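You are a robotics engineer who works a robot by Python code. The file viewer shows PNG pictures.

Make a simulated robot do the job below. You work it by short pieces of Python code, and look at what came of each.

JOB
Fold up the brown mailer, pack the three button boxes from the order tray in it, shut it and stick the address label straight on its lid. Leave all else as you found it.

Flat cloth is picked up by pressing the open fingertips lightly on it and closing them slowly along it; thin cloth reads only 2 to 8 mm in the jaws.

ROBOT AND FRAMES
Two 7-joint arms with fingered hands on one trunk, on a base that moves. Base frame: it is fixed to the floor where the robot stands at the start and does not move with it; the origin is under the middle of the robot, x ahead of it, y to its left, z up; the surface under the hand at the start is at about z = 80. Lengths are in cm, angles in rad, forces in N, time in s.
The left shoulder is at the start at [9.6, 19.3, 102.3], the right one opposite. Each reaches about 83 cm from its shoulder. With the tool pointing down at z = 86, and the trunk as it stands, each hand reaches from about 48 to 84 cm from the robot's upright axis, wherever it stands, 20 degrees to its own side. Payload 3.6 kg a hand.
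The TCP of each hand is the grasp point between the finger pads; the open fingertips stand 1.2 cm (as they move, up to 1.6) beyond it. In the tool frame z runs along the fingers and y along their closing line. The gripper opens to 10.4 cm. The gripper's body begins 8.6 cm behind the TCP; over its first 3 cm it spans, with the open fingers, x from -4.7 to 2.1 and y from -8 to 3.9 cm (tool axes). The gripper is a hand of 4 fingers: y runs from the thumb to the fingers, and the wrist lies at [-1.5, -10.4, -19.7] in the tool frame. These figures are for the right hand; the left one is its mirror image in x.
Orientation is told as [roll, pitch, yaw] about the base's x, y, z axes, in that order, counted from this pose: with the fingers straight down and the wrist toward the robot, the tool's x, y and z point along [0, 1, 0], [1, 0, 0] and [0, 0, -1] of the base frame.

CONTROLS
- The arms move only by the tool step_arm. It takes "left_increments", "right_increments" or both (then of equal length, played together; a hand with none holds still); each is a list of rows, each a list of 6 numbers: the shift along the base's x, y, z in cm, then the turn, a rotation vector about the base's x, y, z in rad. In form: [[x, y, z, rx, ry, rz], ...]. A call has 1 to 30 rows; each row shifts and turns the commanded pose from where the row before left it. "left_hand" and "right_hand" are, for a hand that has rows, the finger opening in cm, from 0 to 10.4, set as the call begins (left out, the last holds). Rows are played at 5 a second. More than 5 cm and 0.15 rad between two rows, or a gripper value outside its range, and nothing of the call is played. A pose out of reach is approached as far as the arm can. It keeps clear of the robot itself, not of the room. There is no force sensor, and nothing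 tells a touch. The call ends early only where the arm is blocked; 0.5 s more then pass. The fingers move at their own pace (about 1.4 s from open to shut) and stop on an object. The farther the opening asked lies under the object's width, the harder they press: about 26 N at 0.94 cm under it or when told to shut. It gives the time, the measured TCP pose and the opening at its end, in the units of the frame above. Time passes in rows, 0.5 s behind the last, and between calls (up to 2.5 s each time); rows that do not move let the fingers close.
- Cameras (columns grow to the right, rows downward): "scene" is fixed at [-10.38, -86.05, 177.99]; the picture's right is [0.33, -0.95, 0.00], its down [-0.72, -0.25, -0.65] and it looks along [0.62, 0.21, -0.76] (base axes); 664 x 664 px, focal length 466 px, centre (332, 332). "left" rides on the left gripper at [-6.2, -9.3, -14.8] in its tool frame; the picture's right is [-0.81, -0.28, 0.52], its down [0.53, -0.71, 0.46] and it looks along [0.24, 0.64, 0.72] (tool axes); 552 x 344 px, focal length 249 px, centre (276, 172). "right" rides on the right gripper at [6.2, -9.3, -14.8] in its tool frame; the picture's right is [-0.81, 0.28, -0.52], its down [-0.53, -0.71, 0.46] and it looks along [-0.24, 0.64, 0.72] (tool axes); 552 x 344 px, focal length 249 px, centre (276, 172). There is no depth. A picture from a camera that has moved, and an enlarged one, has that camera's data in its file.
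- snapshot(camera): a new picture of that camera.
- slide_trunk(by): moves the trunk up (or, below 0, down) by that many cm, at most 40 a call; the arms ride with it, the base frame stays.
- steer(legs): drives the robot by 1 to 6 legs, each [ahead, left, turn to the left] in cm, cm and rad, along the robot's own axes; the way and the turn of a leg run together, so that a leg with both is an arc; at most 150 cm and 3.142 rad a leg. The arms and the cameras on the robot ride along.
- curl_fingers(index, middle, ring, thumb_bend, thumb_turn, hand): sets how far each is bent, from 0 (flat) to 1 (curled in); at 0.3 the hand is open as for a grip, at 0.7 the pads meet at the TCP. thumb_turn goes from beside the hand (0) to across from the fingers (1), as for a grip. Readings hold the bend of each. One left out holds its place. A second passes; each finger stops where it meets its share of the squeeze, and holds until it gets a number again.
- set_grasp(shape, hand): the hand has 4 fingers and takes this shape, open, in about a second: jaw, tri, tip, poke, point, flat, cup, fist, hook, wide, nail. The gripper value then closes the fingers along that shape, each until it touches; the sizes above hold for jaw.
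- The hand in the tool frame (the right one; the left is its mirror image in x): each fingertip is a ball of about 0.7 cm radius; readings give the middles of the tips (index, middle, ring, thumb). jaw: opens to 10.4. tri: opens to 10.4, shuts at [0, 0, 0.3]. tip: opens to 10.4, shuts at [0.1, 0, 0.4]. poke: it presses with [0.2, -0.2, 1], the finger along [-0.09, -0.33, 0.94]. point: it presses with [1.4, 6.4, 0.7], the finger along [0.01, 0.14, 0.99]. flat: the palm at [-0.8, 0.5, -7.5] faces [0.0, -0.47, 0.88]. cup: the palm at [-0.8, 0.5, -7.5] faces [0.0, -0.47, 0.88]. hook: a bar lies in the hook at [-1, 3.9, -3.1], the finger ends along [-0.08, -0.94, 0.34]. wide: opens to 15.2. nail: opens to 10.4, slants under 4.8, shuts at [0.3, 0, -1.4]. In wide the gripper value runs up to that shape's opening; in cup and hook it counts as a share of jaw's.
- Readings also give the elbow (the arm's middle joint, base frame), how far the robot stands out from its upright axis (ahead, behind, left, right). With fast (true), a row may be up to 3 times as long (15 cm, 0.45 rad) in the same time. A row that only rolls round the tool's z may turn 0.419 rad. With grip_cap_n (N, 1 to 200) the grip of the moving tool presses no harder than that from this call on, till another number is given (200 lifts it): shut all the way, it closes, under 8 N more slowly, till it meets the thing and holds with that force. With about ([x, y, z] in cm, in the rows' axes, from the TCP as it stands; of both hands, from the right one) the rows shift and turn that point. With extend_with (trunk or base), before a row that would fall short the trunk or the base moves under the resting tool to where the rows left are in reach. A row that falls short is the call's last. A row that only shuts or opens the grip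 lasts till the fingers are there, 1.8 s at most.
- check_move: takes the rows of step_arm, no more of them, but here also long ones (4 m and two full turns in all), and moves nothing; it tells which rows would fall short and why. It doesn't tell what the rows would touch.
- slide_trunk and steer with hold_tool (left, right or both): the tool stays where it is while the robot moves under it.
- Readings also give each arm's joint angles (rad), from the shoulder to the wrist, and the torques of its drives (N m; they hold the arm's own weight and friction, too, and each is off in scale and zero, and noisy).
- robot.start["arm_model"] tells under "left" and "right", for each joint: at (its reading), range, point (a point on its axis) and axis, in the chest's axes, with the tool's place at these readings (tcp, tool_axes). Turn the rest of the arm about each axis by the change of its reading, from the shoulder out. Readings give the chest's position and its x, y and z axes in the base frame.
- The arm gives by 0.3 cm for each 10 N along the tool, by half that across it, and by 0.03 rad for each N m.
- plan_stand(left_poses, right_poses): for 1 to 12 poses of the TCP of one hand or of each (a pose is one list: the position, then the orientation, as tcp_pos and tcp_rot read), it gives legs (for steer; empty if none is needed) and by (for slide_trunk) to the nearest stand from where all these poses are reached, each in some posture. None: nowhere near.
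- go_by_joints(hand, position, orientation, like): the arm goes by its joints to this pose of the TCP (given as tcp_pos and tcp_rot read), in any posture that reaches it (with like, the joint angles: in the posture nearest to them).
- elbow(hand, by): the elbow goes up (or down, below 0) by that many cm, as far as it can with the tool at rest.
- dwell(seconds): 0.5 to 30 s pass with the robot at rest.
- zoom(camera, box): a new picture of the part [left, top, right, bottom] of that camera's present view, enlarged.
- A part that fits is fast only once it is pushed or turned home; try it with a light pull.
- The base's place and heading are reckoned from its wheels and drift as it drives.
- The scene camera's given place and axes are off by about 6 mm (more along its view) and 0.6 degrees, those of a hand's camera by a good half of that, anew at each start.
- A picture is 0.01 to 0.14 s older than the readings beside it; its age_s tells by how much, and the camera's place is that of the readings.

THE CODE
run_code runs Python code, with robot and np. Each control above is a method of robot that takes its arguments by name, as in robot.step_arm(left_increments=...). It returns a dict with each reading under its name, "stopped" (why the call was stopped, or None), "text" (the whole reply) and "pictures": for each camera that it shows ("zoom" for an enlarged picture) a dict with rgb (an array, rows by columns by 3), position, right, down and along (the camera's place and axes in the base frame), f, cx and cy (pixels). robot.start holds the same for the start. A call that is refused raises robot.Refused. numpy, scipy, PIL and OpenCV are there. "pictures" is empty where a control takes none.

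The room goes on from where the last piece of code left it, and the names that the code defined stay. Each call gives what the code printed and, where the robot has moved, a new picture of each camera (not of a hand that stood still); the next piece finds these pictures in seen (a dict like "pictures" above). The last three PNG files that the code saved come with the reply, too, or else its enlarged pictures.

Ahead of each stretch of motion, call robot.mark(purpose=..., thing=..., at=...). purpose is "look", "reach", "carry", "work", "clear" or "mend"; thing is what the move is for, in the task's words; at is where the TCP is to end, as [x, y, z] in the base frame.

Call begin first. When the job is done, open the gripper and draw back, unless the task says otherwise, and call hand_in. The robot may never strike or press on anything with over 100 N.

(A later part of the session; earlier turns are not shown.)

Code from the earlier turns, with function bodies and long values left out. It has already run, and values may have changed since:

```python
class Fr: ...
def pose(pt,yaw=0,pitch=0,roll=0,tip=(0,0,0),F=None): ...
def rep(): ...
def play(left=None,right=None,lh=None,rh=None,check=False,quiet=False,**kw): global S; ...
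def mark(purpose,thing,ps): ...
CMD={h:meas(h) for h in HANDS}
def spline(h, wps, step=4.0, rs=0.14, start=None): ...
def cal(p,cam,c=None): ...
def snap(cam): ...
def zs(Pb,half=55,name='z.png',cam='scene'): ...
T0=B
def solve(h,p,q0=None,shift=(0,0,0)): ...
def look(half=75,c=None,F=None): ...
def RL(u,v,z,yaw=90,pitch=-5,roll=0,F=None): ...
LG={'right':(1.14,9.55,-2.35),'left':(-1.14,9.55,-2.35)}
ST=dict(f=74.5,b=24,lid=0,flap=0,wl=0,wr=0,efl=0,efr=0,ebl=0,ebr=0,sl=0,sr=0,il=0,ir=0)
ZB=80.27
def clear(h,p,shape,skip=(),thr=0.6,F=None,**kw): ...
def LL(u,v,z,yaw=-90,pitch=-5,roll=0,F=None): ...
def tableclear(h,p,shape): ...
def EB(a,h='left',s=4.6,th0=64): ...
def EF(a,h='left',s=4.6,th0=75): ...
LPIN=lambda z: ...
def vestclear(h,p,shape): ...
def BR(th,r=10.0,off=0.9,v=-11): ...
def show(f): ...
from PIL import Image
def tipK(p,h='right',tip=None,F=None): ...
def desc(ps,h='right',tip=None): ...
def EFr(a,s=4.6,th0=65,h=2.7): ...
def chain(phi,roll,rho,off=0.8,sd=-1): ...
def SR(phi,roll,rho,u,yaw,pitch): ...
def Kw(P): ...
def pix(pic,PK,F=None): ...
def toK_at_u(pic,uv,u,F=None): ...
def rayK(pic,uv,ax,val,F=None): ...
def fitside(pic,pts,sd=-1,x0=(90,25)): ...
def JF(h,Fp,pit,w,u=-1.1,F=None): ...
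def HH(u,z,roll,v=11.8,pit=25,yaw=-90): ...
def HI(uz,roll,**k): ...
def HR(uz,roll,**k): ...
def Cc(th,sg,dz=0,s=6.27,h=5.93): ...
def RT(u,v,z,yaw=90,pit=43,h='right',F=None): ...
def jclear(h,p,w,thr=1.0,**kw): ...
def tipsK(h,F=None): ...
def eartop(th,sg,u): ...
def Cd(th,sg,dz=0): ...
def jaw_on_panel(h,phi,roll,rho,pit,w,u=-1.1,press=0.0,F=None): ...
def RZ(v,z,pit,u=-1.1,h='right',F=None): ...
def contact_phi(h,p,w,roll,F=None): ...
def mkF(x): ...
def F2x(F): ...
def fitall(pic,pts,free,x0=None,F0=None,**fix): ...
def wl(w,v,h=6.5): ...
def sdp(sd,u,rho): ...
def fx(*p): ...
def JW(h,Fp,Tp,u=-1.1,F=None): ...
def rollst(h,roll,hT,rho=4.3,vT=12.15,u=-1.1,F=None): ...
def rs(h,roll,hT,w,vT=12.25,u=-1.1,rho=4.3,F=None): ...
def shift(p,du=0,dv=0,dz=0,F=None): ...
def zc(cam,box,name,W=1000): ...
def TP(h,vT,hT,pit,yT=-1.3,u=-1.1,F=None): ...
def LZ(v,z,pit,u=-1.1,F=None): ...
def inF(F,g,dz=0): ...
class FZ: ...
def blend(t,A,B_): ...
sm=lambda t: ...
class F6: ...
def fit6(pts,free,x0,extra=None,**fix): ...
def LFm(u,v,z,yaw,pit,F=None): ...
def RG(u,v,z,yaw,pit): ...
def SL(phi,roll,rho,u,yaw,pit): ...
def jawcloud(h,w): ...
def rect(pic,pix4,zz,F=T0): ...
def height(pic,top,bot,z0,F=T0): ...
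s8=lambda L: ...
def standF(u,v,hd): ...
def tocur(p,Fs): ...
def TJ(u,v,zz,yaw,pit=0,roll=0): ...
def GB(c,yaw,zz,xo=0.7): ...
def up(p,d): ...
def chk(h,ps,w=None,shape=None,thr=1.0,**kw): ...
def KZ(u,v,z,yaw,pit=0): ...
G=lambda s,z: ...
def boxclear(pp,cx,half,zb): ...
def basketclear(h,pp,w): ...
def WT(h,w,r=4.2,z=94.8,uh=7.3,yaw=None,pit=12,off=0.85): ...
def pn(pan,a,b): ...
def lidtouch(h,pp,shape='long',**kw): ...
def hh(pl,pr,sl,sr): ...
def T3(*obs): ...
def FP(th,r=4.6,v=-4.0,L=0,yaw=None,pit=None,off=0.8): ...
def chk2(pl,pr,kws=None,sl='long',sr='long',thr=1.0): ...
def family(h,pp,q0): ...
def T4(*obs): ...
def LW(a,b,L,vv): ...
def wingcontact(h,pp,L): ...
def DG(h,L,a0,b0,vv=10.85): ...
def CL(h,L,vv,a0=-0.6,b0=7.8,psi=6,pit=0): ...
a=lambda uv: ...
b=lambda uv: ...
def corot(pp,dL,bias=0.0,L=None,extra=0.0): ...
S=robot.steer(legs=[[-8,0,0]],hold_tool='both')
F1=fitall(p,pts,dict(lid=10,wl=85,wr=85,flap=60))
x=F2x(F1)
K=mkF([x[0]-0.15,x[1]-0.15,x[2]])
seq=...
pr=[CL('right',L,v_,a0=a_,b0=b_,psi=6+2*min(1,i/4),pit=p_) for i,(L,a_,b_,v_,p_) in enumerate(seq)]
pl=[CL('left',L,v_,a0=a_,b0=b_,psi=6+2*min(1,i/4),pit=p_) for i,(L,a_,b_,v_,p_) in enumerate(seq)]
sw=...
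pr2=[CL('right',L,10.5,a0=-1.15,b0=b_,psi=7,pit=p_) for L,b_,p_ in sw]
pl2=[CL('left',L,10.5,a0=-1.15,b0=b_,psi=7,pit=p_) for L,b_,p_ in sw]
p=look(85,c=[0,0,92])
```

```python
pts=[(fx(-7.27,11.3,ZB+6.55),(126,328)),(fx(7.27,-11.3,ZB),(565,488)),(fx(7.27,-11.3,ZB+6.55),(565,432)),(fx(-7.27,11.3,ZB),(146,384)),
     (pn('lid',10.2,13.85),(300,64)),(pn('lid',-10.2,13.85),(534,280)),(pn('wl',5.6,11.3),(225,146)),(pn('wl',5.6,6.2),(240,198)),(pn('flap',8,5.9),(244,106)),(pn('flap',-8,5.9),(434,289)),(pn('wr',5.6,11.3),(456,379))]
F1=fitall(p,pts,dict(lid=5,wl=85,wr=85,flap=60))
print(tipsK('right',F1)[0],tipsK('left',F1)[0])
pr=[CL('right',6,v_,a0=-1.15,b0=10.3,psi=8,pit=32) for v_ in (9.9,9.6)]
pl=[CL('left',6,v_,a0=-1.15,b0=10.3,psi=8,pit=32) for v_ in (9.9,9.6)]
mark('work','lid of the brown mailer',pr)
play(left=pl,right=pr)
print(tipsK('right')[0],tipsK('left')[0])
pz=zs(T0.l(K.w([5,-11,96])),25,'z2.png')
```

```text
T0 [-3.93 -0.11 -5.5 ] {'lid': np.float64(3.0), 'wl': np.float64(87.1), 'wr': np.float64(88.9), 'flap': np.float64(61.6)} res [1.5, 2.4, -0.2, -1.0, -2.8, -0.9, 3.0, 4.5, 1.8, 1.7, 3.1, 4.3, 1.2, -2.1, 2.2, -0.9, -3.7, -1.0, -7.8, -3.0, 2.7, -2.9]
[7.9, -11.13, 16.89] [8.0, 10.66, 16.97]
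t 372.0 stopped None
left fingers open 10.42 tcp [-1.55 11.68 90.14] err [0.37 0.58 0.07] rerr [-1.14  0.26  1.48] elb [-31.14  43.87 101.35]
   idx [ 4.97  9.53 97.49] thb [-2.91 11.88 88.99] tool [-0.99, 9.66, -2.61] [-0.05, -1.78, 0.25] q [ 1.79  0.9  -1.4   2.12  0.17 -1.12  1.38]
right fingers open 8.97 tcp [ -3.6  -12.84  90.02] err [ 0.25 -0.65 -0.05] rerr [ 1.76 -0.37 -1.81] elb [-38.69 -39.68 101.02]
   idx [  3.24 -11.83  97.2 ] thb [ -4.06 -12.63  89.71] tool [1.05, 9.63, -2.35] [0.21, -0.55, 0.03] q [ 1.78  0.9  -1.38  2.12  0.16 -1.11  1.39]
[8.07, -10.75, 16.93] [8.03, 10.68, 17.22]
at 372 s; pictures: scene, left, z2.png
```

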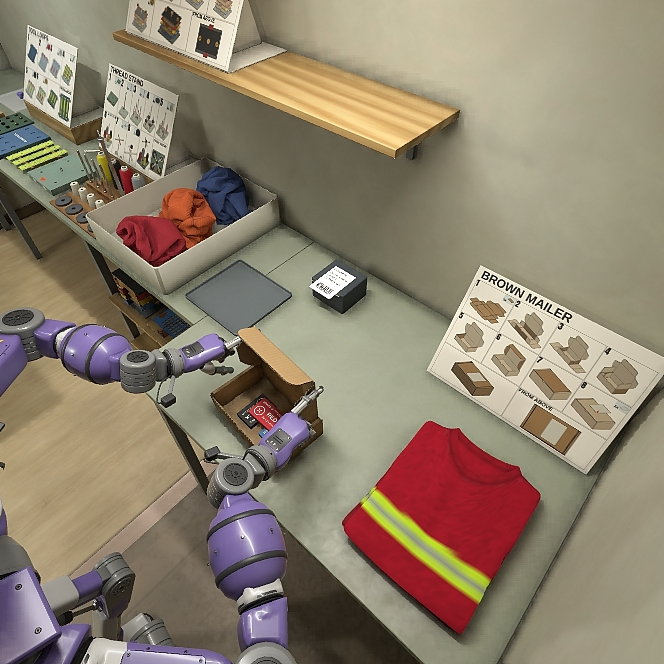

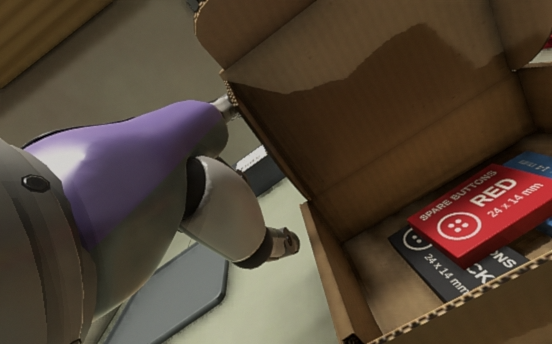

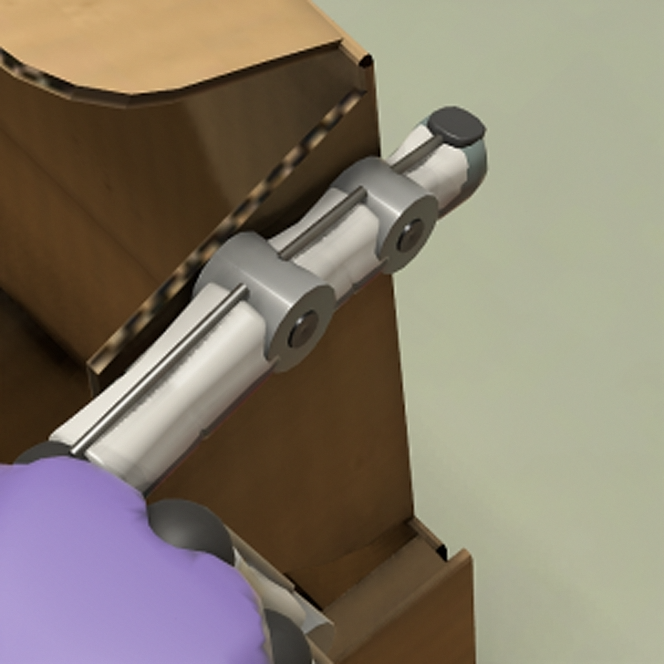

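```python
x=F2x(F1); K=mkF([x[0]+0.0,x[1]-0.25,-5.0])
print(tipK(CMD['right'],'right',LG['right']),tipK(CMD['left'],'left',LG['left']))
sw=[(3,9.4,32),(6,9.0,32),(11,8.9,32),(16,8.8,32),(22,8.8,32),(28,8.8,32),(34,8.8,31),(40,8.9,30),(47,9.0,29),(54,9.1,27),(61,9.2,25),(68,9.2,24),(74,9.2,23)]
pr2=[CL('right',L,9.55,a0=-0.8,b0=b_,psi=8,pit=p_) for L,b_,p_ in sw]
pl2=[CL('left',L,9.55,a0=-0.8,b0=b_,psi=8,pit=p_) for L,b_,p_ in sw]
def boxpix(im):
    w=im[415:440,312:332].astype(float); return int(((w[...,0]-w[...,2])>35).sum()), int(((w[...,1]>w[...,0])&(w[...,1]>w[...,2]+8)).sum())
b0_=boxpix(snap('scene')['rgb'])
mark('work','lid of the brown mailer',pr2)
play(left=pl2[:8],right=pr2[:8],quiet=True)
b1_=boxpix(S['pictures']['scene']['rgb']); print(b0_,b1_,tipsK('right')[0],tipsK('left')[0])
Image.fromarray(S['pictures']['scene']['rgb'][300:500,170:370]).resize((800,800),Image.LANCZOS).save('mid.png')
if b1_[1]-b0_[1]<130:
    play(left=pl2[8:],right=pr2[8:],quiet=True)
rep()
p=look(85,c=[0,0,90])
print(tipsK('right')[0],tipsK('left')[0])
```

```text
[ 7.73 -9.66 97.13] [ 7.64  9.54 97.13]
Traceback (most recent call last):
  File "code272", line 11, in <module>
    b1_=boxpix(S['pictures']['scene']['rgb']); print(b0_,b1_,tipsK('right')[0],tipsK('left')[0])
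               ~~~~~~~~~~~~~^^^^^^^^^
KeyError: 'scene'
at 375 s; pictures: scene, right, left
```

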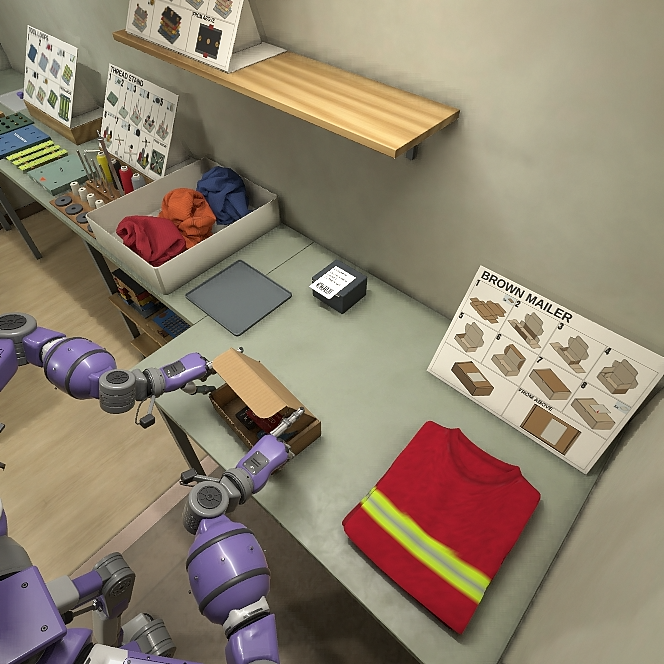

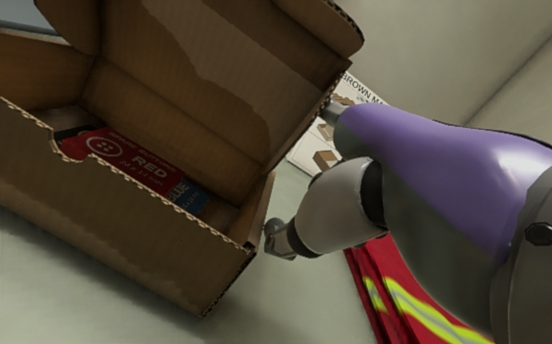

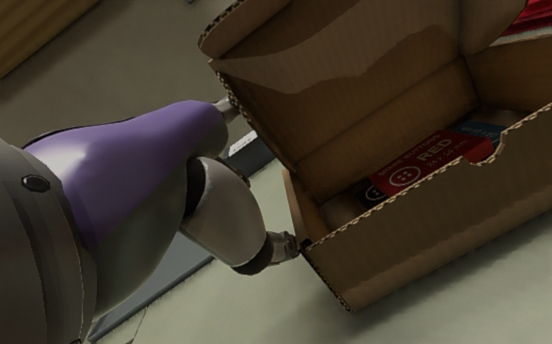

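```python
rep()
p=look(70,c=[0,0,90])
print(tipsK('right')[0],tipsK('left')[0])
pz=zs(T0.l(K.w([2,-11,92])),28,'z2.png')
```

```text
t 374.7 stopped None
left fingers open 11.23 tcp [-7.1  12.11 87.57] err [0.26 0.46 0.15] rerr [-1.51 -0.24  1.86] elb [-33.05  45.45 100.2 ]
   idx [-0.21 10.05 95.41] thb [-8.73 12.36 86.23] tool [-0.89, 10.14, -3.1] [-0.04, -2.1, 0.32] q [ 1.71  0.97 -1.43  2.3   0.08 -1.22  1.45]
right fingers open 9.71 tcp [ -9.24 -12.07  87.46] err [ 0.15 -0.48  0.04] rerr [ 1.45 -0.27 -1.69] elb [-40.45 -40.94  99.74]
   idx [ -1.96 -11.17  95.36] thb [ -9.71 -11.86  87.16] tool [0.93, 10.28, -3.12] [0.21, -0.55, 0.03] q [ 1.71  0.95 -1.42  2.29  0.09 -1.23  1.44]
[2.9, -10.6, 15.09] [2.8, 10.69, 15.14]
at 375 s; pictures: z1.png, z2.png
```

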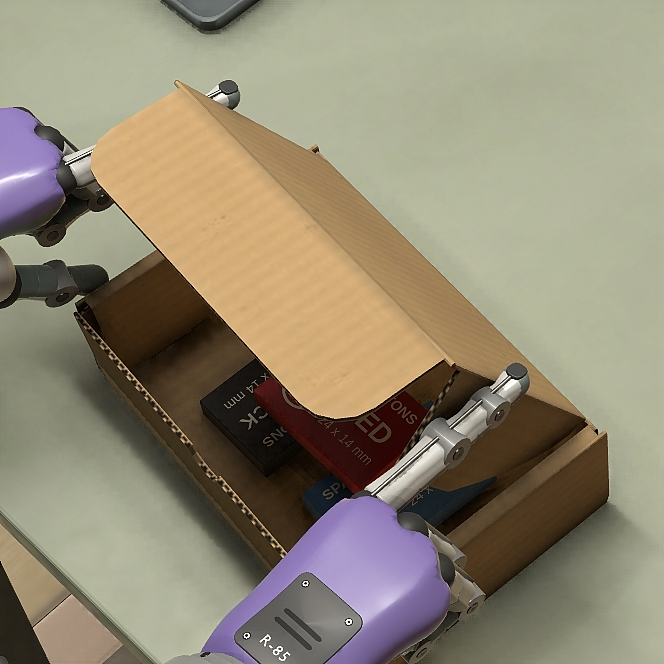

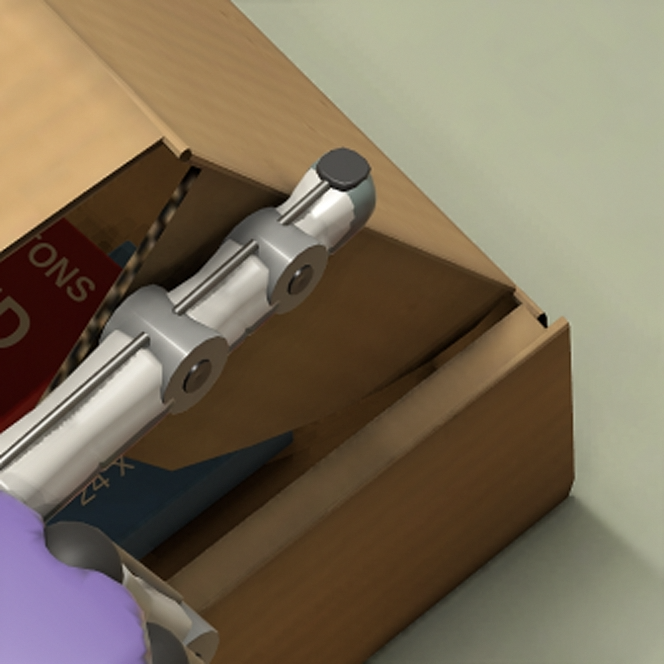

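```python
pts=[(fx(-7.27,11.3,ZB+6.55),(74,314)),(fx(7.27,-11.3,ZB),(608,500)),(fx(7.27,-11.3,ZB+6.55),(607,433)),(fx(-7.27,11.3,ZB),(98,368)),(fx(7.27,11.3,ZB+6.55),(315,146)),
     (pn('lid',10.2,13.85),(177,81)),(pn('lid',-10.2,13.85),(455,363)),(pn('flap',8,5.9),(97,180)),(pn('flap',-8,5.9),(315,411))]
F1=fitall(p,pts,dict(lid=33,flap=60))
print(tipsK('right',F1)[0],tipsK('left',F1)[0],F2x(K))
x=F2x(F1); K=mkF([x[0]+0.0,F2x(K)[1],-5.0])
print(tipK(CMD['right'],'right',LG['right']),tipK(CMD['left'],'left',LG['left']))
```

```text
T0 [-4.1  -0.03 -5.6 ] {'lid': np.float64(30.7), 'flap': np.float64(60.7)} res [1.3, -6.6, -1.7, -1.6, -4.0, -2.5, 3.6, 9.9, -0.0, 1.2, 2.5, 0.7, 2.4, -0.6, -0.0, -0.2, -3.5, 1.0]
[3.22, -10.88, 15.09] [2.89, 10.41, 15.14] [np.float64(-3.927570040861676), np.float64(-0.35700861467797773), np.float64(-5.000000000000001)]
[ 2.58 -9.53 94.23] [ 2.58  9.57 94.23]
at 375 s; pictures: none, as the robot has not moved
```

```python
sw=[(46,9.0,31),(53,9.1,30),(60,9.1,29),(67,9.1,28),(73,9.1,28),(78,9.1,28)]
pr2=[CL('right',L,9.55,a0=-0.95,b0=b_,psi=8+i*0.4,pit=p_) for i,(L,b_,p_) in enumerate(sw)]
pl2=[CL('left',L,9.55,a0=-0.95,b0=b_,psi=8+i*0.4,pit=p_) for i,(L,b_,p_) in enumerate(sw)]
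print([tableclear('left',pp,'lt') for pp in pl2],solve('left',pl2[-1],np.array(S['left_joint angles']))[:2])
print([clear('left',shift(pp,dv=0.5),'lt',thr=0.5,lid=L-8,wl=88,skip=('lid','wl')) for pp,(L,_,_) in zip(pl2,sw)])
mark('work','lid of the brown mailer',pr2)
play(left=pl2,right=pr2)
p=look(70,c=[0,0,88])
print(tipsK('right')[0],tipsK('left')[0])
```

```text
[5.2, 4.7, 4.0, 3.2, 2.3, 1.6] (array([ 1.62,  1.02, -1.5 ,  2.37, -0.03, -1.19,  1.46]), np.float64(0.005432693532567862))
[{'efl': (0.4, 40), 'sl': (0.2, 40)}, {'sl': (0.2, 40)}, {'sl': (0.4, 40)}, {}, {}, {}]
t 376.4 stopped None
left fingers open 10.48 tcp [-11.12  12.68  83.26] err [0.23 0.41 0.  ] rerr [-0.93 -0.2   1.72] elb [-34.86  46.62  99.03]
   idx [-4.25 10.39 90.26] thb [-12.61  13.    82.05] tool [-0.76, 9.67, -2.71] [-0.01, -1.91, 0.34] q [ 1.6   1.02 -1.5   2.36 -0.05 -1.2   1.5 ]
right fingers open 9.23 tcp [-13.29 -12.09  83.5 ] err [ 0.15 -0.56  0.24] rerr [ 1.78 -1.05 -1.82] elb [-42.71 -41.59  98.84]
   idx [ -6.21 -11.02  90.48] thb [-13.8  -12.02  83.15] tool [0.88, 9.61, -2.6] [0.09, -0.62, 0.06] q [ 1.59  1.01 -1.49  2.37 -0.06 -1.21  1.51]
[-1.17, -10.81, 10.21] [-1.08, 10.69, 9.99]
at 377 s; pictures: scene, right, left, z1.png
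```

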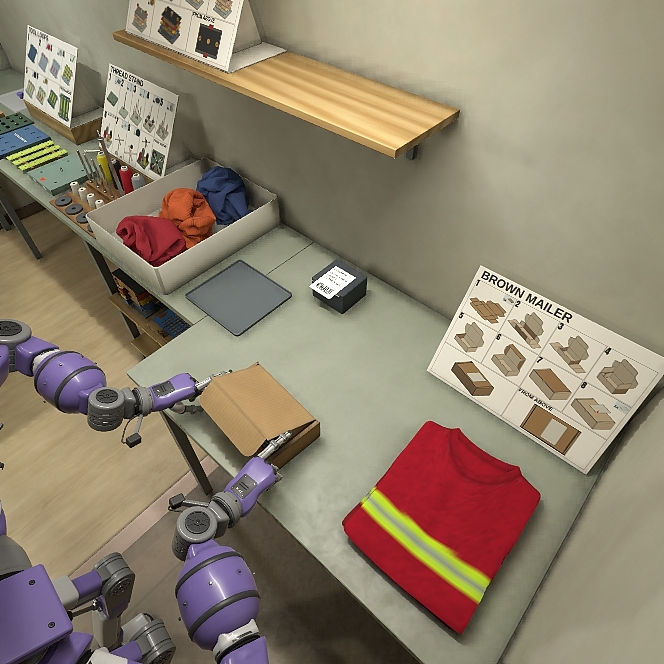

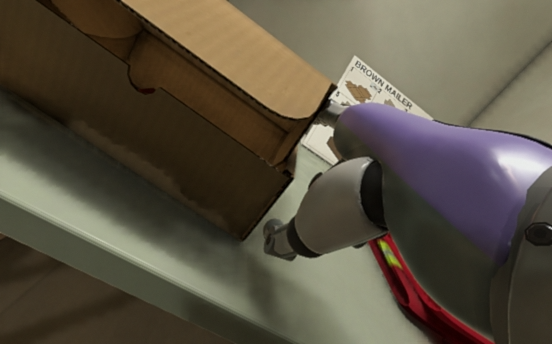

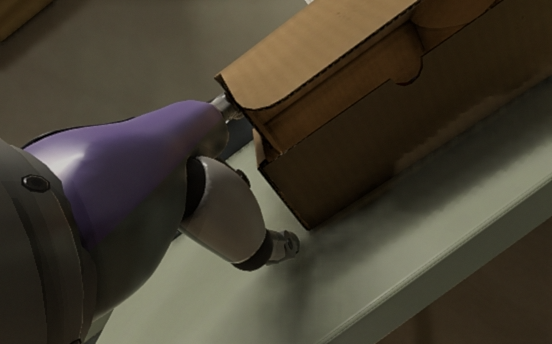

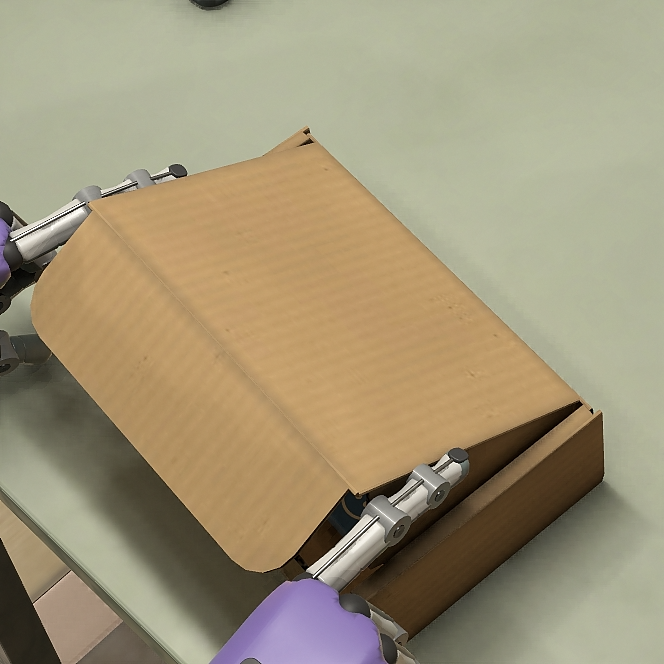

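```python
pl_=snap('left'); pr_=snap('right')
pts=[(fx(7.27,-11.3,ZB),(604,481)),(fx(7.27,-11.3,ZB+6.55),(602,413)),(fx(7.27,11.3,ZB+6.55),(308,127)),
     (pn('lid',10.2,13.85),(89,203)),(pn('lid',-10.2,13.85),(357,494)),(pn('flap',8,5.9),(38,336)),(pn('flap',-8,5.9),(246,570)),
     (fx(-7.27,11.3,ZB),(309,230),pl_),(fx(-7.27,-11.3,ZB),(243,241),pr_)]
F1=fitall(p,pts,dict(lid=68,flap=60))
print(tipsK('right',F1)[0],tipsK('left',F1)[0],F2x(K))
```

```text
T0 [-4.55 -0.12 -5.12] {'lid': np.float64(64.7), 'flap': np.float64(57.6)} res [-2.0, -1.1, -3.6, -0.8, -0.5, 2.9, 5.0, 4.0, 4.1, 1.9, 2.9, -1.8, -2.4, -1.5, -0.2, 5.5, -2.4, -1.2]
[-0.68, -11.01, 10.21] [-0.64, 10.49, 9.99] [np.float64(-4.104444242621928), np.float64(-0.357008614677979), np.float64(-5.000000000000001)]
at 377 s; pictures: none, as the robot has not moved
```

```python
K=mkF([-4.5,-0.36,-5.1]); ST.update(lid=64,wl=87,wr=87,flap=58)
t=tipK(CMD['right'],'right',LG['right']); print(t)
seq=[(t[0],9.9,t[2]+0.3),(t[0],10.4,t[2]+0.6),(t[0]+0.1,10.9,t[2]+0.8),(t[0]+0.3,11.5,t[2]+1.0),(t[0]+1.5,11.9,t[2]+1.3)]
pr=[RL(u_,-v_,z_,10,28) for u_,v_,z_ in seq]; pl=[LL(u_,v_,z_,-10,28) for u_,v_,z_ in seq]
mark('clear','lid of the brown mailer',pr)
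play(left=pl,right=pr)
p=look(70,c=[0,0,88])
print(tipsK('right')[0],tipsK('left')[0])
```

```text
[-0.9  -9.51 89.82]
t 378.5 stopped None
left fingers open 11.17 tcp [-9.62 14.32 84.55] err [-0.   -0.13 -0.01] rerr [ 0.14  0.12 -0.07] elb [-36.22  47.76 100.66]
   idx [-2.65 11.43 92.28] thb [-11.1   14.72  83.36] tool [-0.95, 10.23, -3.34] [-0.01, -1.91, 0.34] q [ 1.65  1.09 -1.47  2.33  0.05 -1.08  1.43]
right fingers open 8.91 tcp [-12.2  -13.99  84.54] err [-0.04  0.04 -0.02] rerr [ 0.35  0.07 -0.11] elb [-43.6  -42.49 100.13]
   idx [ -4.89 -12.31  90.94] thb [-12.73 -13.94  84.2 ] tool [1.1, 9.56, -2.16] [0.09, -0.62, 0.06] q [ 1.64  1.07 -1.46  2.34  0.04 -1.11  1.44]
[0.68, -11.94, 10.67] [0.79, 11.91, 12.01]
at 379 s; pictures: scene, right, left, z1.png
```

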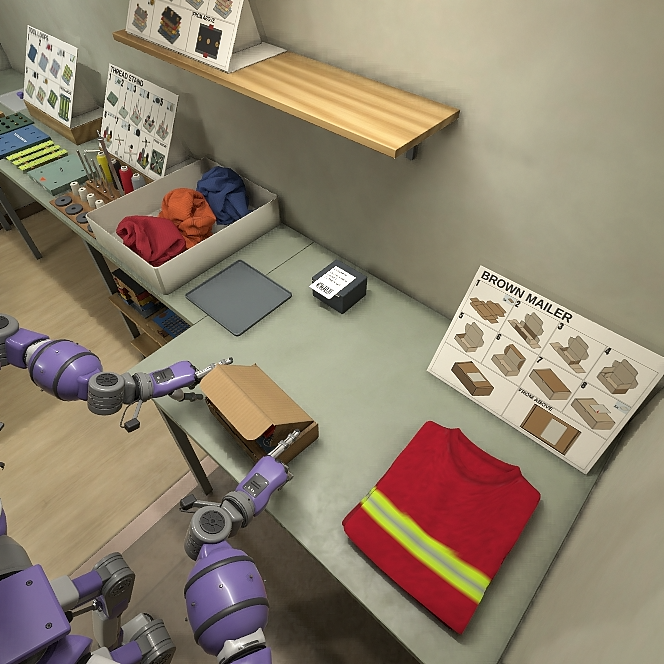

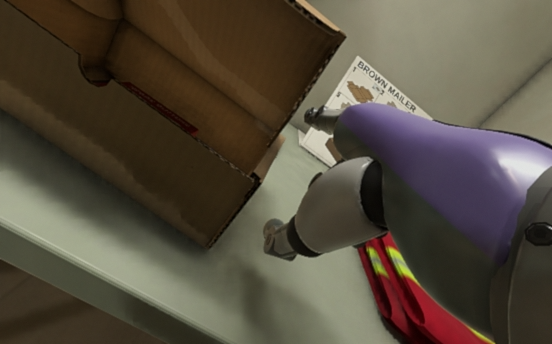

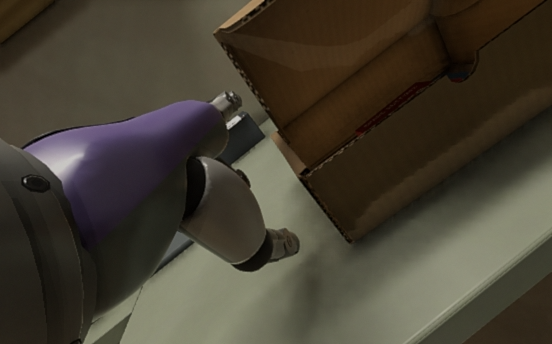

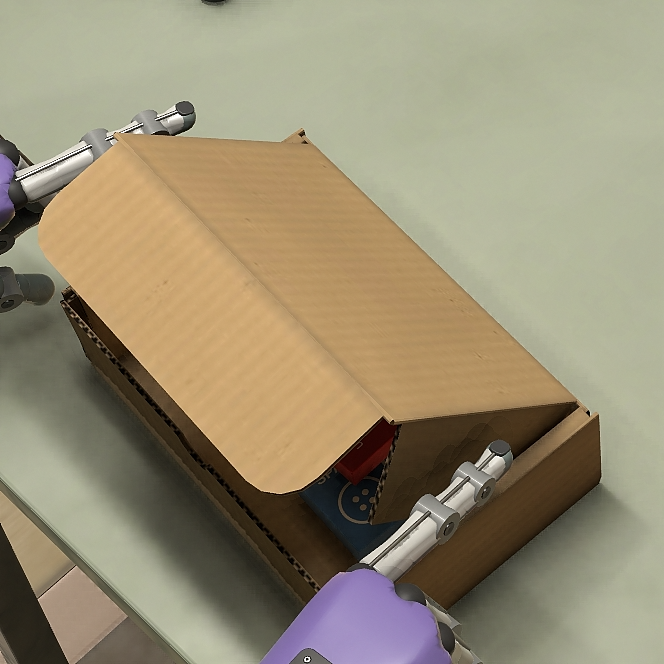

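```python
pts=[(fx(7.27,-11.3,ZB),(601,481)),(fx(7.27,-11.3,ZB+6.55),(598,413)),(fx(7.27,11.3,ZB+6.55),(302,128)),(fx(-7.27,11.3,ZB+6.55),(61,294)),(fx(-7.27,11.3,ZB),(86,358)),
     (pn('lid',10.2,13.85),(117,133)),(pn('lid',-10.2,13.85),(394,421)),(pn('flap',8,5.9),(45,254)),(pn('flap',-8,5.9),(253,489))]
F1=fitall(p,pts,dict(lid=45,flap=60))
pA=p; p=look(70,c=[0,0,88])
print(np.abs(p['rgb'].astype(int)-pA['rgb']).mean())
```

```text
T0 [-5.03  0.04 -5.03] {'lid': np.float64(47.3), 'flap': np.float64(58.7)} res [-3.2, -1.6, -4.2, -1.2, 0.8, 1.1, 1.8, -1.6, 3.9, 4.6, 0.9, 2.0, -1.5, 0.5, -0.1, -1.1, 1.9, -0.7]
0.7978260935307495
at 379 s; pictures: z1.png
```

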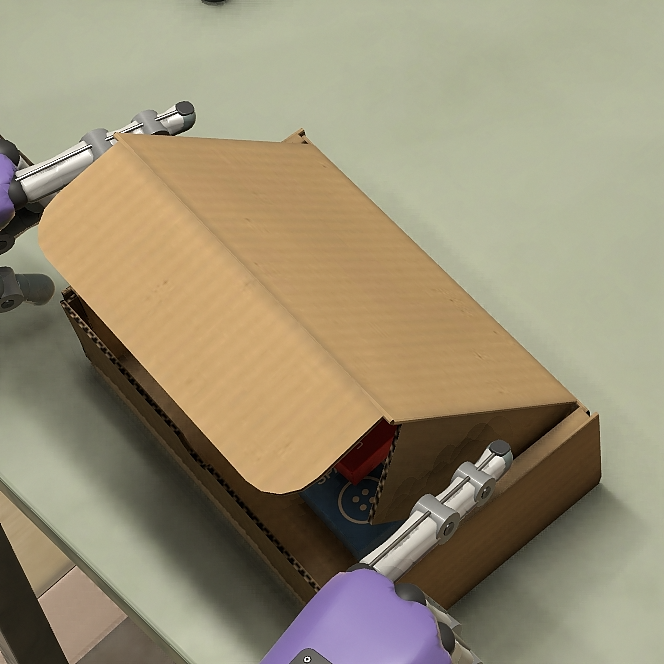

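```python
K=mkF([-5.0,-0.2,-5.05]); ST.update(lid=47,flap=58.5)
def BS(pit,zf=3.8,v=-2.0,yaw=-6,uf=8.15):   # left jaw: index tip behind the back wall
    return pose((uf,v-0.6,ZB+zf),yaw,pit,tip=(-0.6,5.9,0.3),F=K)
def thumbL(pp):
    t=K.l(pp[0]+pp[1]@np.array([0,-6,0.2])); du,dz=7.32-t[0],t[2]-ZB-6.5
    return round(float(np.degrees(np.arctan2(du,dz)+np.arcsin(0.85/np.hypot(du,dz)))+1.5),1),np.round(t,1)
def TK(th,L,r=4.4,v=-3.0,yaw=60,pit=0,off=0.85):
    Lp=np.radians(L-1.5); ph=np.radians(th)+Lp
    H=np.array([7.32-13.85*np.sin(Lp),ZB+6.5+13.85*np.cos(Lp)])
    t=H+r*np.array([-np.sin(ph),np.cos(ph)])+off*np.array([np.cos(ph),np.sin(ph)])
    return RL(t[0],v,t[1],yaw,pit)
kx=F2x(K); x_,y_,hd=S['robot x, y, heading']; RB=Fr((x_,y_),hd); print(RB.l(K.w((0,0,0))))
for d in (5,6.5,8):
    Fs=Fr(RB.w((d,0,0))[:2],hd); print('forward',d)
    for pit in (-44,-38,-30,-20):
        q,e,el=solve('left',tocur(BS(pit),Fs)); print('  L',pit,thumbL(BS(pit)),round(e,1),np.round(q,2),jclear('left',BS(pit),10.4,thr=0.5,lid=thumbL(BS(pit))[0])[0])
    for yaw,pit in ((55,0),(65,0),(65,10)):
        o=[]
        for th,L in ((58,62),(104,62),(100,70)):
            pp=TK(th,L,yaw=yaw,pit=pit,r=4.4 if L<70 else 3.3); q,e,el=solve('right',tocur(pp,Fs)); o.append((round(float(e),1),round(float(q[3]),2),clear('right',pp,'lt',thr=0.6,lid=L,flap=th,skip=('flap',)),tableclear('right',pp,'lt')))
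        print('  R',yaw,pit,o)
```

```text
[58.76  0.43  0.  ]
forward 5
  L -44 (59.9, array([-0.2, -1.1, 92.4])) 0.0 [ 2.14 -0.06 -1.47  0.59  1.54 -1.72  0.55] {'b': (0.1, 21), 'lid': (-0.0, 40)}
  L -38 (67.2, array([-1.1, -1. , 91.5])) 0.0 [ 2.12  0.08 -1.44  0.91  1.48 -1.66  0.72] {'b': (0.1, 21), 'lid': (-0.0, 40)}
  L -30 (76.7, array([-2. , -0.9, 90.1])) 0.0 [ 2.08  0.2  -1.42  1.19  1.36 -1.59  0.87] {'b': (0.1, 21), 'lid': (-0.0, 40)}
  L -20 (88.1, array([-2.9, -0.8, 88.2])) 0.0 [ 2.02  0.29 -1.39  1.45  1.17 -1.54  1.02] {'b': (0.1, 21), 'lid': (-0.0, 40)}
  R 55 0 [(0.0, 2.41, {}, 9.0), (0.0, 2.32, {}, 6.1), (0.0, 2.33, {}, 5.3)]
  R 65 0 [(0.0, 2.28, {}, 8.8), (0.0, 2.19, {'wr': (0.1, 27)}, 6.1), (0.0, 2.21, {'lid': (0.6, 26), 'wr': (0.2, 27)}, 5.3)]
  R 65 10 [(0.0, 2.31, {}, 6.9), (0.0, 2.21, {'f': (0.6, 19), 'wr': (-0.2, 27)}, 4.3), (0.0, 2.22, {'f': (-0.2, 18), 'efr': (0.2, 27), 'wr': (0.1, 27), 'sr': (0.1, 27), 'ir': (-0.0, 27)}, 3.5)]
forward 6.5
  L -44 (59.9, array([-0.2, -1.1, 92.4])) 0.0 [ 2.13  0.03 -1.46  0.78  1.55 -1.73  0.66] {'b': (0.1, 21), 'lid': (-0.0, 40)}
  L -38 (67.2, array([-1.1, -1. , 91.5])) 0.0 [ 2.11  0.13 -1.44  1.03  1.48 -1.67  0.79] {'b': (0.1, 21), 'lid': (-0.0, 40)}
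  L -30 (76.7, array([-2. , -0.9, 90.1])) 0.0 [ 2.07  0.23 -1.41  1.28  1.36 -1.61  0.93] {'b': (0.1, 21), 'lid': (-0.0, 40)}
  L -20 (88.1, array([-2.9, -0.8, 88.2])) 0.0 [ 2.01  0.31 -1.38  1.53  1.17 -1.57  1.07] {'b': (0.1, 21), 'lid': (-0.0, 40)}
  R 55 0 [(0.0, 2.47, {}, 9.0), (0.0, 2.38, {}, 6.1), (0.0, 2.39, {}, 5.3)]
  R 65 0 [(0.0, 2.34, {}, 8.8), (0.0, 2.25, {'wr': (0.1, 27)}, 6.1), (0.0, 2.26, {'lid': (0.6, 26), 'wr': (0.2, 27)}, 5.3)]
  R 65 10 [(0.0, 2.37, {}, 6.9), (0.0, 2.27, {'f': (0.6, 19), 'wr': (-0.2, 27)}, 4.3), (0.0, 2.27, {'f': (-0.2, 18), 'efr': (0.2, 27), 'wr': (0.1, 27), 'sr': (0.1, 27), 'ir': (-0.0, 27)}, 3.5)]
forward 8
  L -44 (59.9, array([-0.2, -1.1, 92.4])) 0.0 [ 2.12  0.08 -1.45  0.93  1.56 -1.73  0.74] {'b': (0.1, 21), 'lid': (-0.0, 40)}
  L -38 (67.2, array([-1.1, -1. , 91.5])) 0.0 [ 2.1   0.17 -1.43  1.14  1.48 -1.68  0.86] {'b': (0.1, 21), 'lid': (-0.0, 40)}
  L -30 (76.7, array([-2. , -0.9, 90.1])) 0.0 [ 2.06  0.26 -1.41  1.37  1.35 -1.62  0.98] {'b': (0.1, 21), 'lid': (-0.0, 40)}
  L -20 (88.1, array([-2.9, -0.8, 88.2])) 0.0 [ 2.    0.33 -1.37  1.6   1.16 -1.59  1.11] {'b': (0.1, 21), 'lid': (-0.0, 40)}
  R 55 0 [(0.5, 2.49, {}, 9.0), (0.0, 2.44, {}, 6.1), (0.0, 2.45, {}, 5.3)]
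  R 65 0 [(0.0, 2.4, {}, 8.8), (0.0, 2.31, {'wr': (0.1, 27)}, 6.1), (0.0, 2.32, {'lid': (0.6, 26), 'wr': (0.2, 27)}, 5.3)]
  R 65 10 [(0.0, 2.42, {}, 6.9), (0.0, 2.32, {'f': (0.6, 19), 'wr': (-0.2, 27)}, 4.3), (0.0, 2.33, {'f': (-0.2, 18), 'efr': (0.2, 27), 'wr': (0.1, 27), 'sr': (0.1, 27), 'ir': (-0.0, 27)}, 3.5)]
at 379 s; pictures: none, as the robot has not moved
```

```python
hov=pose((1.8,0,101.5),-6,-26,F=K)
rdy=RL(-10.8,-4.0,ZB+15.0,58,-2)
l0=CMD['left']
pl=spline('left',[LL(2,13,98,-10,14),LL(6,9,101,-8,-6),hov],step=3.8)
pr=spline('right',[RL(-2.5,-13.3,92.5,20,20),RL(-8,-12.8,94.2,38,10),RL(-10.8,-8.5,95,52,2),rdy],step=3.5)
chk2(pl,pr,sl='lt',sr='lt',thr=1.0)
print(jclear('left',hov,10.4,thr=3))
r=play(left=pl,right=pr,check=True)
```

```text
0 [ 1. 13. 94.] 0.0 103 {} | [ -1. -13.  92.] 0.0 103 {} 20.4
1 [ 2. 13. 97.] 0.0 105 {} | [ -3. -13.  93.] 0.0 105 {} 23.9
2 [ 2. 13. 99.] 0.0 107 {} | [ -5. -13.  93.] 0.0 107 {} 26.3
3 [  4.  12. 100.] 0.0 109 {} | [ -7. -13.  94.] 0.0 107 {} 26.1
4 [  6.  10. 101.] 0.0 111 {} | [ -8. -12.  94.] 0.0 108 {} 23.6
5 [  7.   8. 101.] 0.0 112 {} | [-10. -10.  95.] 0.0 108 {} 20.1
6 [  8.   5. 101.] 0.0 113 {} | [-11.  -8.  95.] 0.0 108 {} 16.6
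7 [ 10.   2. 100.] 0.0 114 {} | [-11.  -4.  95.] 0.0 109 {} 12.4
8 [11. -2. 99.] 0.0 115 {} | [-11.  -4.  95.] 0.0 109 {} 12.1
[ 2.35  0.12 -1.36  0.92  1.46 -1.72  0.69] [ 2.15  1.11 -1.4   2.23  1.6  -1.1   0.12]
({}, 17.7)
9 rows: every row is in reach
left fingertips at the last pose, as now bent (base frame): [[46.5, -59.7, 100.0], [40.3, -53.1, 107.0], [41.3, -51.9, 107.6], [36.8, -51.9, 102.1]]
right fingertips at the last pose, as now bent (base frame): [[25.3, -50.6, 95.1], [17.4, -57.2, 99.0], [18.0, -58.7, 99.6], [16.8, -56.3, 93.2]]
at 379 s; pictures: scene
```

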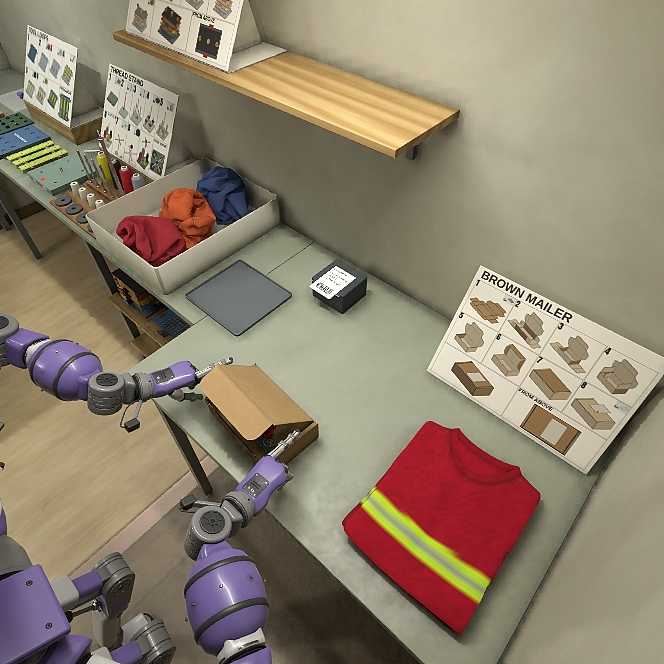

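```python
mark('reach','lid flap of the brown mailer',pr)
play(left=pl,right=pr,quiet=True)
S=robot.set_grasp(shape='jaw',hand='left')
S=robot.steer(legs=[[5.5,0,0]],hold_tool='both')
rep()
x_,y_,hd=S['robot x, y, heading']; print(T0.l((x_,y_,0)),np.degrees(hd-T0.yaw))
p=look(70,c=[0,0,90])
print(tipsK('right')[0],tipsK('left'))
```

```text
t 384.0 stopped None
left jaw open 9.76 tcp [ -3.14  -0.45 101.59] err [ 0.07 -0.09  0.09] rerr [-0.08  0.14 -0.29] elb [-17.13  24.7  114.31]
   idx [ 1.63 -2.08 98.82] thb [ -8.51   0.57 103.98] tool [-0.66, 5.7, 0.29] [-0.06, -5.96, 0.26] q [ 2.34  0.25 -1.33  1.27  1.5  -1.78  0.91]
right fingers open 9.1 tcp [-20.96 -11.56  93.27] err [0.04 0.05 0.02] rerr [ 0.29 -0.08 -0.23] elb [-40.25 -45.01 109.22]
   idx [-16.08  -3.07  95.51] thb [-21.41 -12.    93.23] tool [1.26, 9.64, -2.53] [0.09, -0.62, 0.06] q [ 2.22  1.21 -1.42  2.43  1.6  -1.09  0.25]
[-58.1    4.03   0.  ] -5.14123401418331
[-10.78, -3.83, 15.24] [[6.77, -1.29, 18.55], [7.11, 0.44, 18.29], [7.47, 2.05, 18.68], [-3.56, 0.46, 23.71]]
at 384 s; pictures: scene, right, left, z1.png
```

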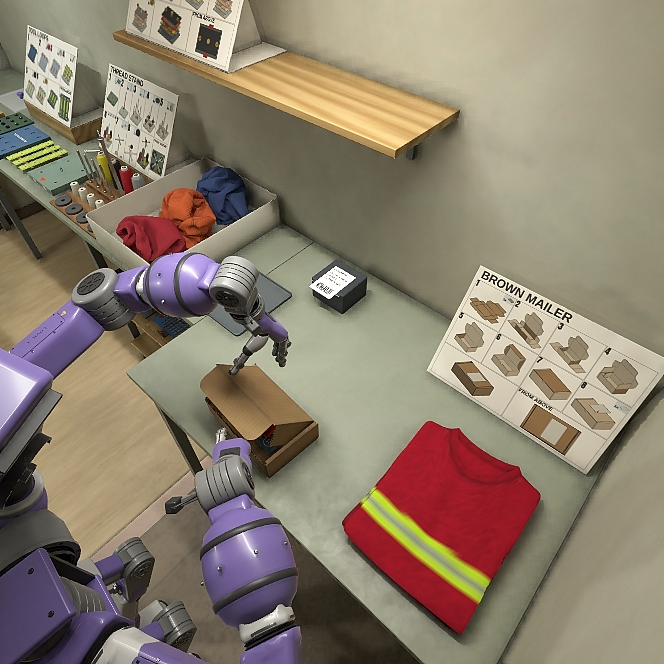

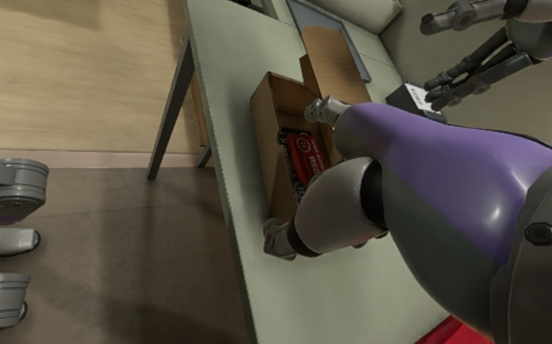

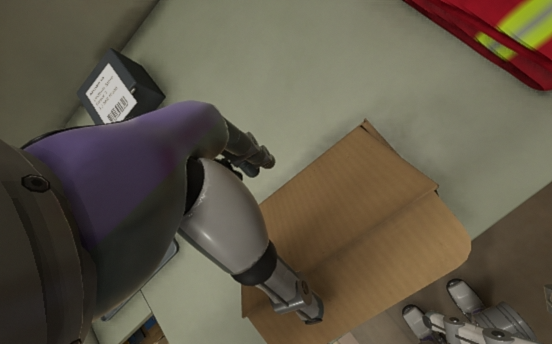

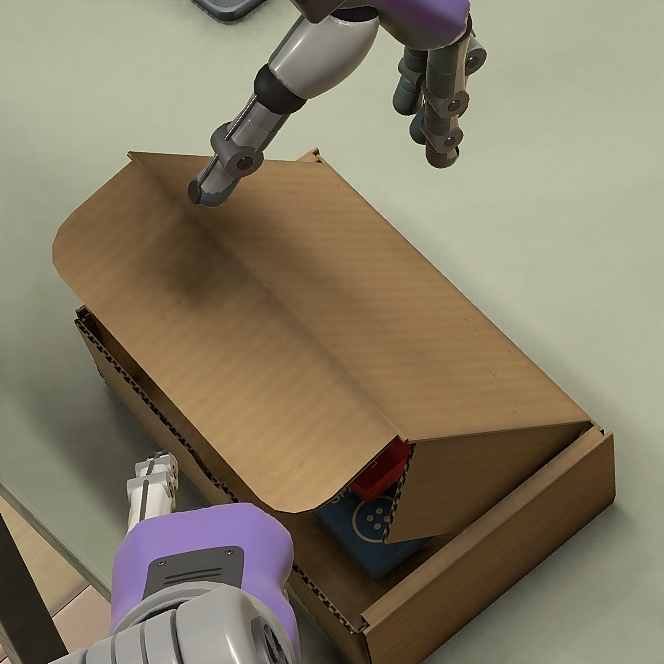

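```python
zl,scl=zc('left',[300,80,492,200],'lz.png'); zl=cal(zl,'left')
zr,sc=zc('right',[200,20,392,140],'rz.png'); zr=cal(zr,'right')
pts=[(fx(7.27,-11.3,ZB),(615,501)),(fx(7.27,-11.3,ZB+6.55),(612,433)),(fx(7.27,11.3,ZB+6.55),(316,148)),(fx(-7.27,11.3,ZB+6.55),(75,314)),(fx(-7.27,-11.3,ZB+6.55),(367,628)),
     (pn('lid',10.2,13.85),(130,152)),(pn('lid',-10.2,13.85),(408,440)),(pn('flap',8,5.9),(59,274)),(pn('flap',-8,5.9),(267,508))]
F1=fitall(p,pts,dict(lid=45,flap=60))
for nm,pic,s_,P_ in (('L back-right top',zl,scl,(7.27,-11.3,ZB+6.55)),('L lid corner',zl,scl,pn('lid',-10.2,13.85)(dict(lid=47.3))),('R front-left top',zr,sc,(-7.27,11.3,ZB+6.55)),('R front-left bottom',zr,sc,(-7.27,11.3,ZB))):
    print(nm,np.round(pix(pic,P_,K)*s_))
```

```text
T0 [-5.02 -0.02 -4.74] {'lid': np.float64(47.4), 'flap': np.float64(57.1)} res [-1.6, -3.2, -2.5, -2.8, 0.7, 0.8, 2.3, -0.9, -4.1, 3.6, 2.1, 3.8, 0.7, 1.2, -0.8, -1.4, 3.1, -0.5]
L back-right top [326. 207.]
L lid corner [686. 549.]
R front-left top [354. 259.]
R front-left bottom [254. 412.]
at 387 s; pictures: lz.png, rz.png
```

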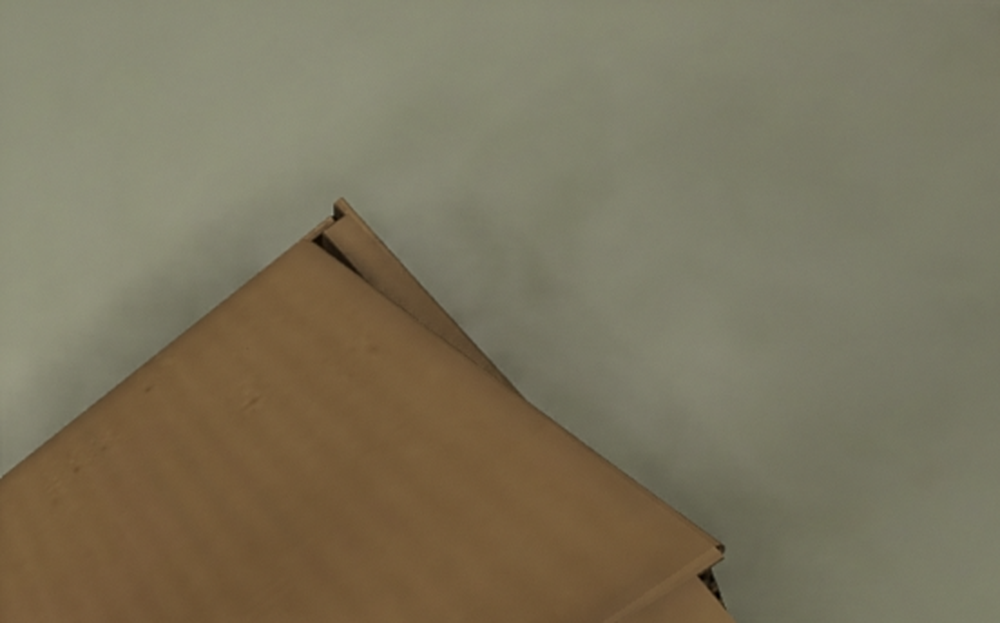

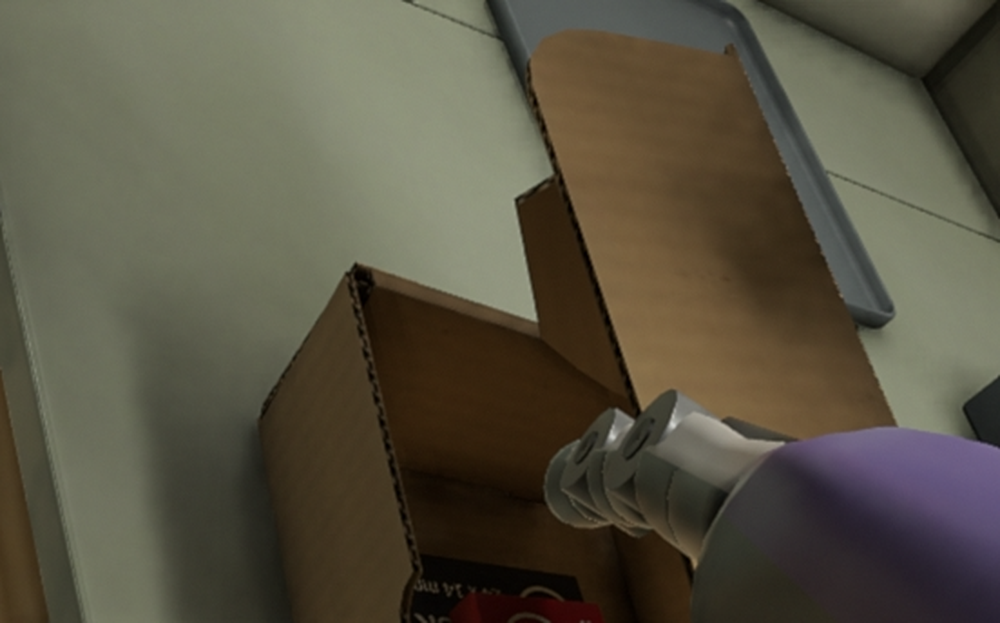

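```python
K=mkF([-5.0,-0.42,-5.0])
b1=BS(-43,zf=7.2,uf=8.7); b2=BS(-43,zf=5.4,uf=8.5); b3=BS(-43,zf=4.4,uf=8.3); b4=BS(-43,zf=3.8,uf=8.2)
pl=spline('left',[BS(-38,zf=12,uf=8.7),b1],step=3.2)+[b2,b3,b4]
pr=[CMD['right']]*(len(pl)-2)+[RL(-11.0,-3.8,ZB+13.8,58,-2),RL(-10.6,-3.5,ZB+12.8,58,-2)]
ql=np.array(S['left_joint angles'])
for pp in pl:
    ql,e,el=solve('left',pp,ql); print(round(e,1),np.round(ql,2),thumbL(pp),jclear('left',pp,10.4,thr=0.5,lid=max(47,thumbL(pp)[0]))[0])
mark('work','lid of the brown mailer',pl)
play(left=pl,right=pr,lh=10.4)
p=look(70,c=[0,0,90])
print(tipsK('right')[0],tipsK('left'))
```

```text
0.0 [ 2.31  0.16 -1.35  1.09  1.52 -1.79  0.82] (35.2, array([ -2. ,  -0.3, 102.2])) {}
0.0 [ 2.28  0.07 -1.38  0.88  1.53 -1.8   0.72] (35.4, array([ -0.8,  -1. , 100.3])) {}
0.0 [ 2.25  0.01 -1.4   0.74  1.53 -1.8   0.64] (38.5, array([-0.2, -1.1, 98.1])) {}
0.0 [ 2.21 -0.05 -1.41  0.62  1.53 -1.79  0.57] (44.6, array([ 0.2, -1.1, 95.7])) {'lid': (0.5, 40)}
0.0 [ 2.17 -0.02 -1.42  0.67  1.52 -1.76  0.6 ] (52.3, array([-0. , -1.1, 93.9])) {'b': (0.4, 21), 'lid': (-0.0, 40)}
0.0 [ 2.15 -0.01 -1.43  0.7   1.52 -1.75  0.61] (57.6, array([-0.2, -1.1, 92.9])) {'b': (0.2, 21), 'lid': (-0.0, 40)}
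0.0 [ 2.14 -0.   -1.43  0.72  1.51 -1.74  0.62] (61.0, array([-0.3, -1.1, 92.3])) {'b': (0.1, 21), 'lid': (-0.0, 40)}
t 388.8 stopped None
left jaw open 10.3 tcp [-0.96 -2.43 88.63] err [ 0.02 -0.08  0.32] rerr [-0.06  0.33 -0.27] elb [-16.97  15.65 108.63]
   idx [ 2.78 -3.86 84.51] thb [-5.61 -1.52 92.9 ] tool [-0.66, 5.7, 0.29] [-0.02, -6.38, 0.15] q [ 2.15 -0.03 -1.49  0.66  1.57 -1.71  0.58]
right fingers open 9.1 tcp [-20.71 -11.22  91.04] err [ 0.03  0.14 -0.01] rerr [ 0.27  0.08 -0.28] elb [-40.02 -44.88 108.99]
   idx [-15.82  -2.73  93.27] thb [-21.16 -11.66  91.  ] tool [1.26, 9.64, -2.53] [0.09, -0.62, 0.06] q [ 2.15  1.2  -1.47  2.43  1.5  -1.04  0.26]
[-10.58, -3.25, 13.0] [[8.05, -2.75, 4.24], [8.32, -1.01, 3.95], [8.78, 0.58, 4.26], [-0.51, -1.15, 12.63]]
at 389 s; pictures: scene, right, left, z1.png
```

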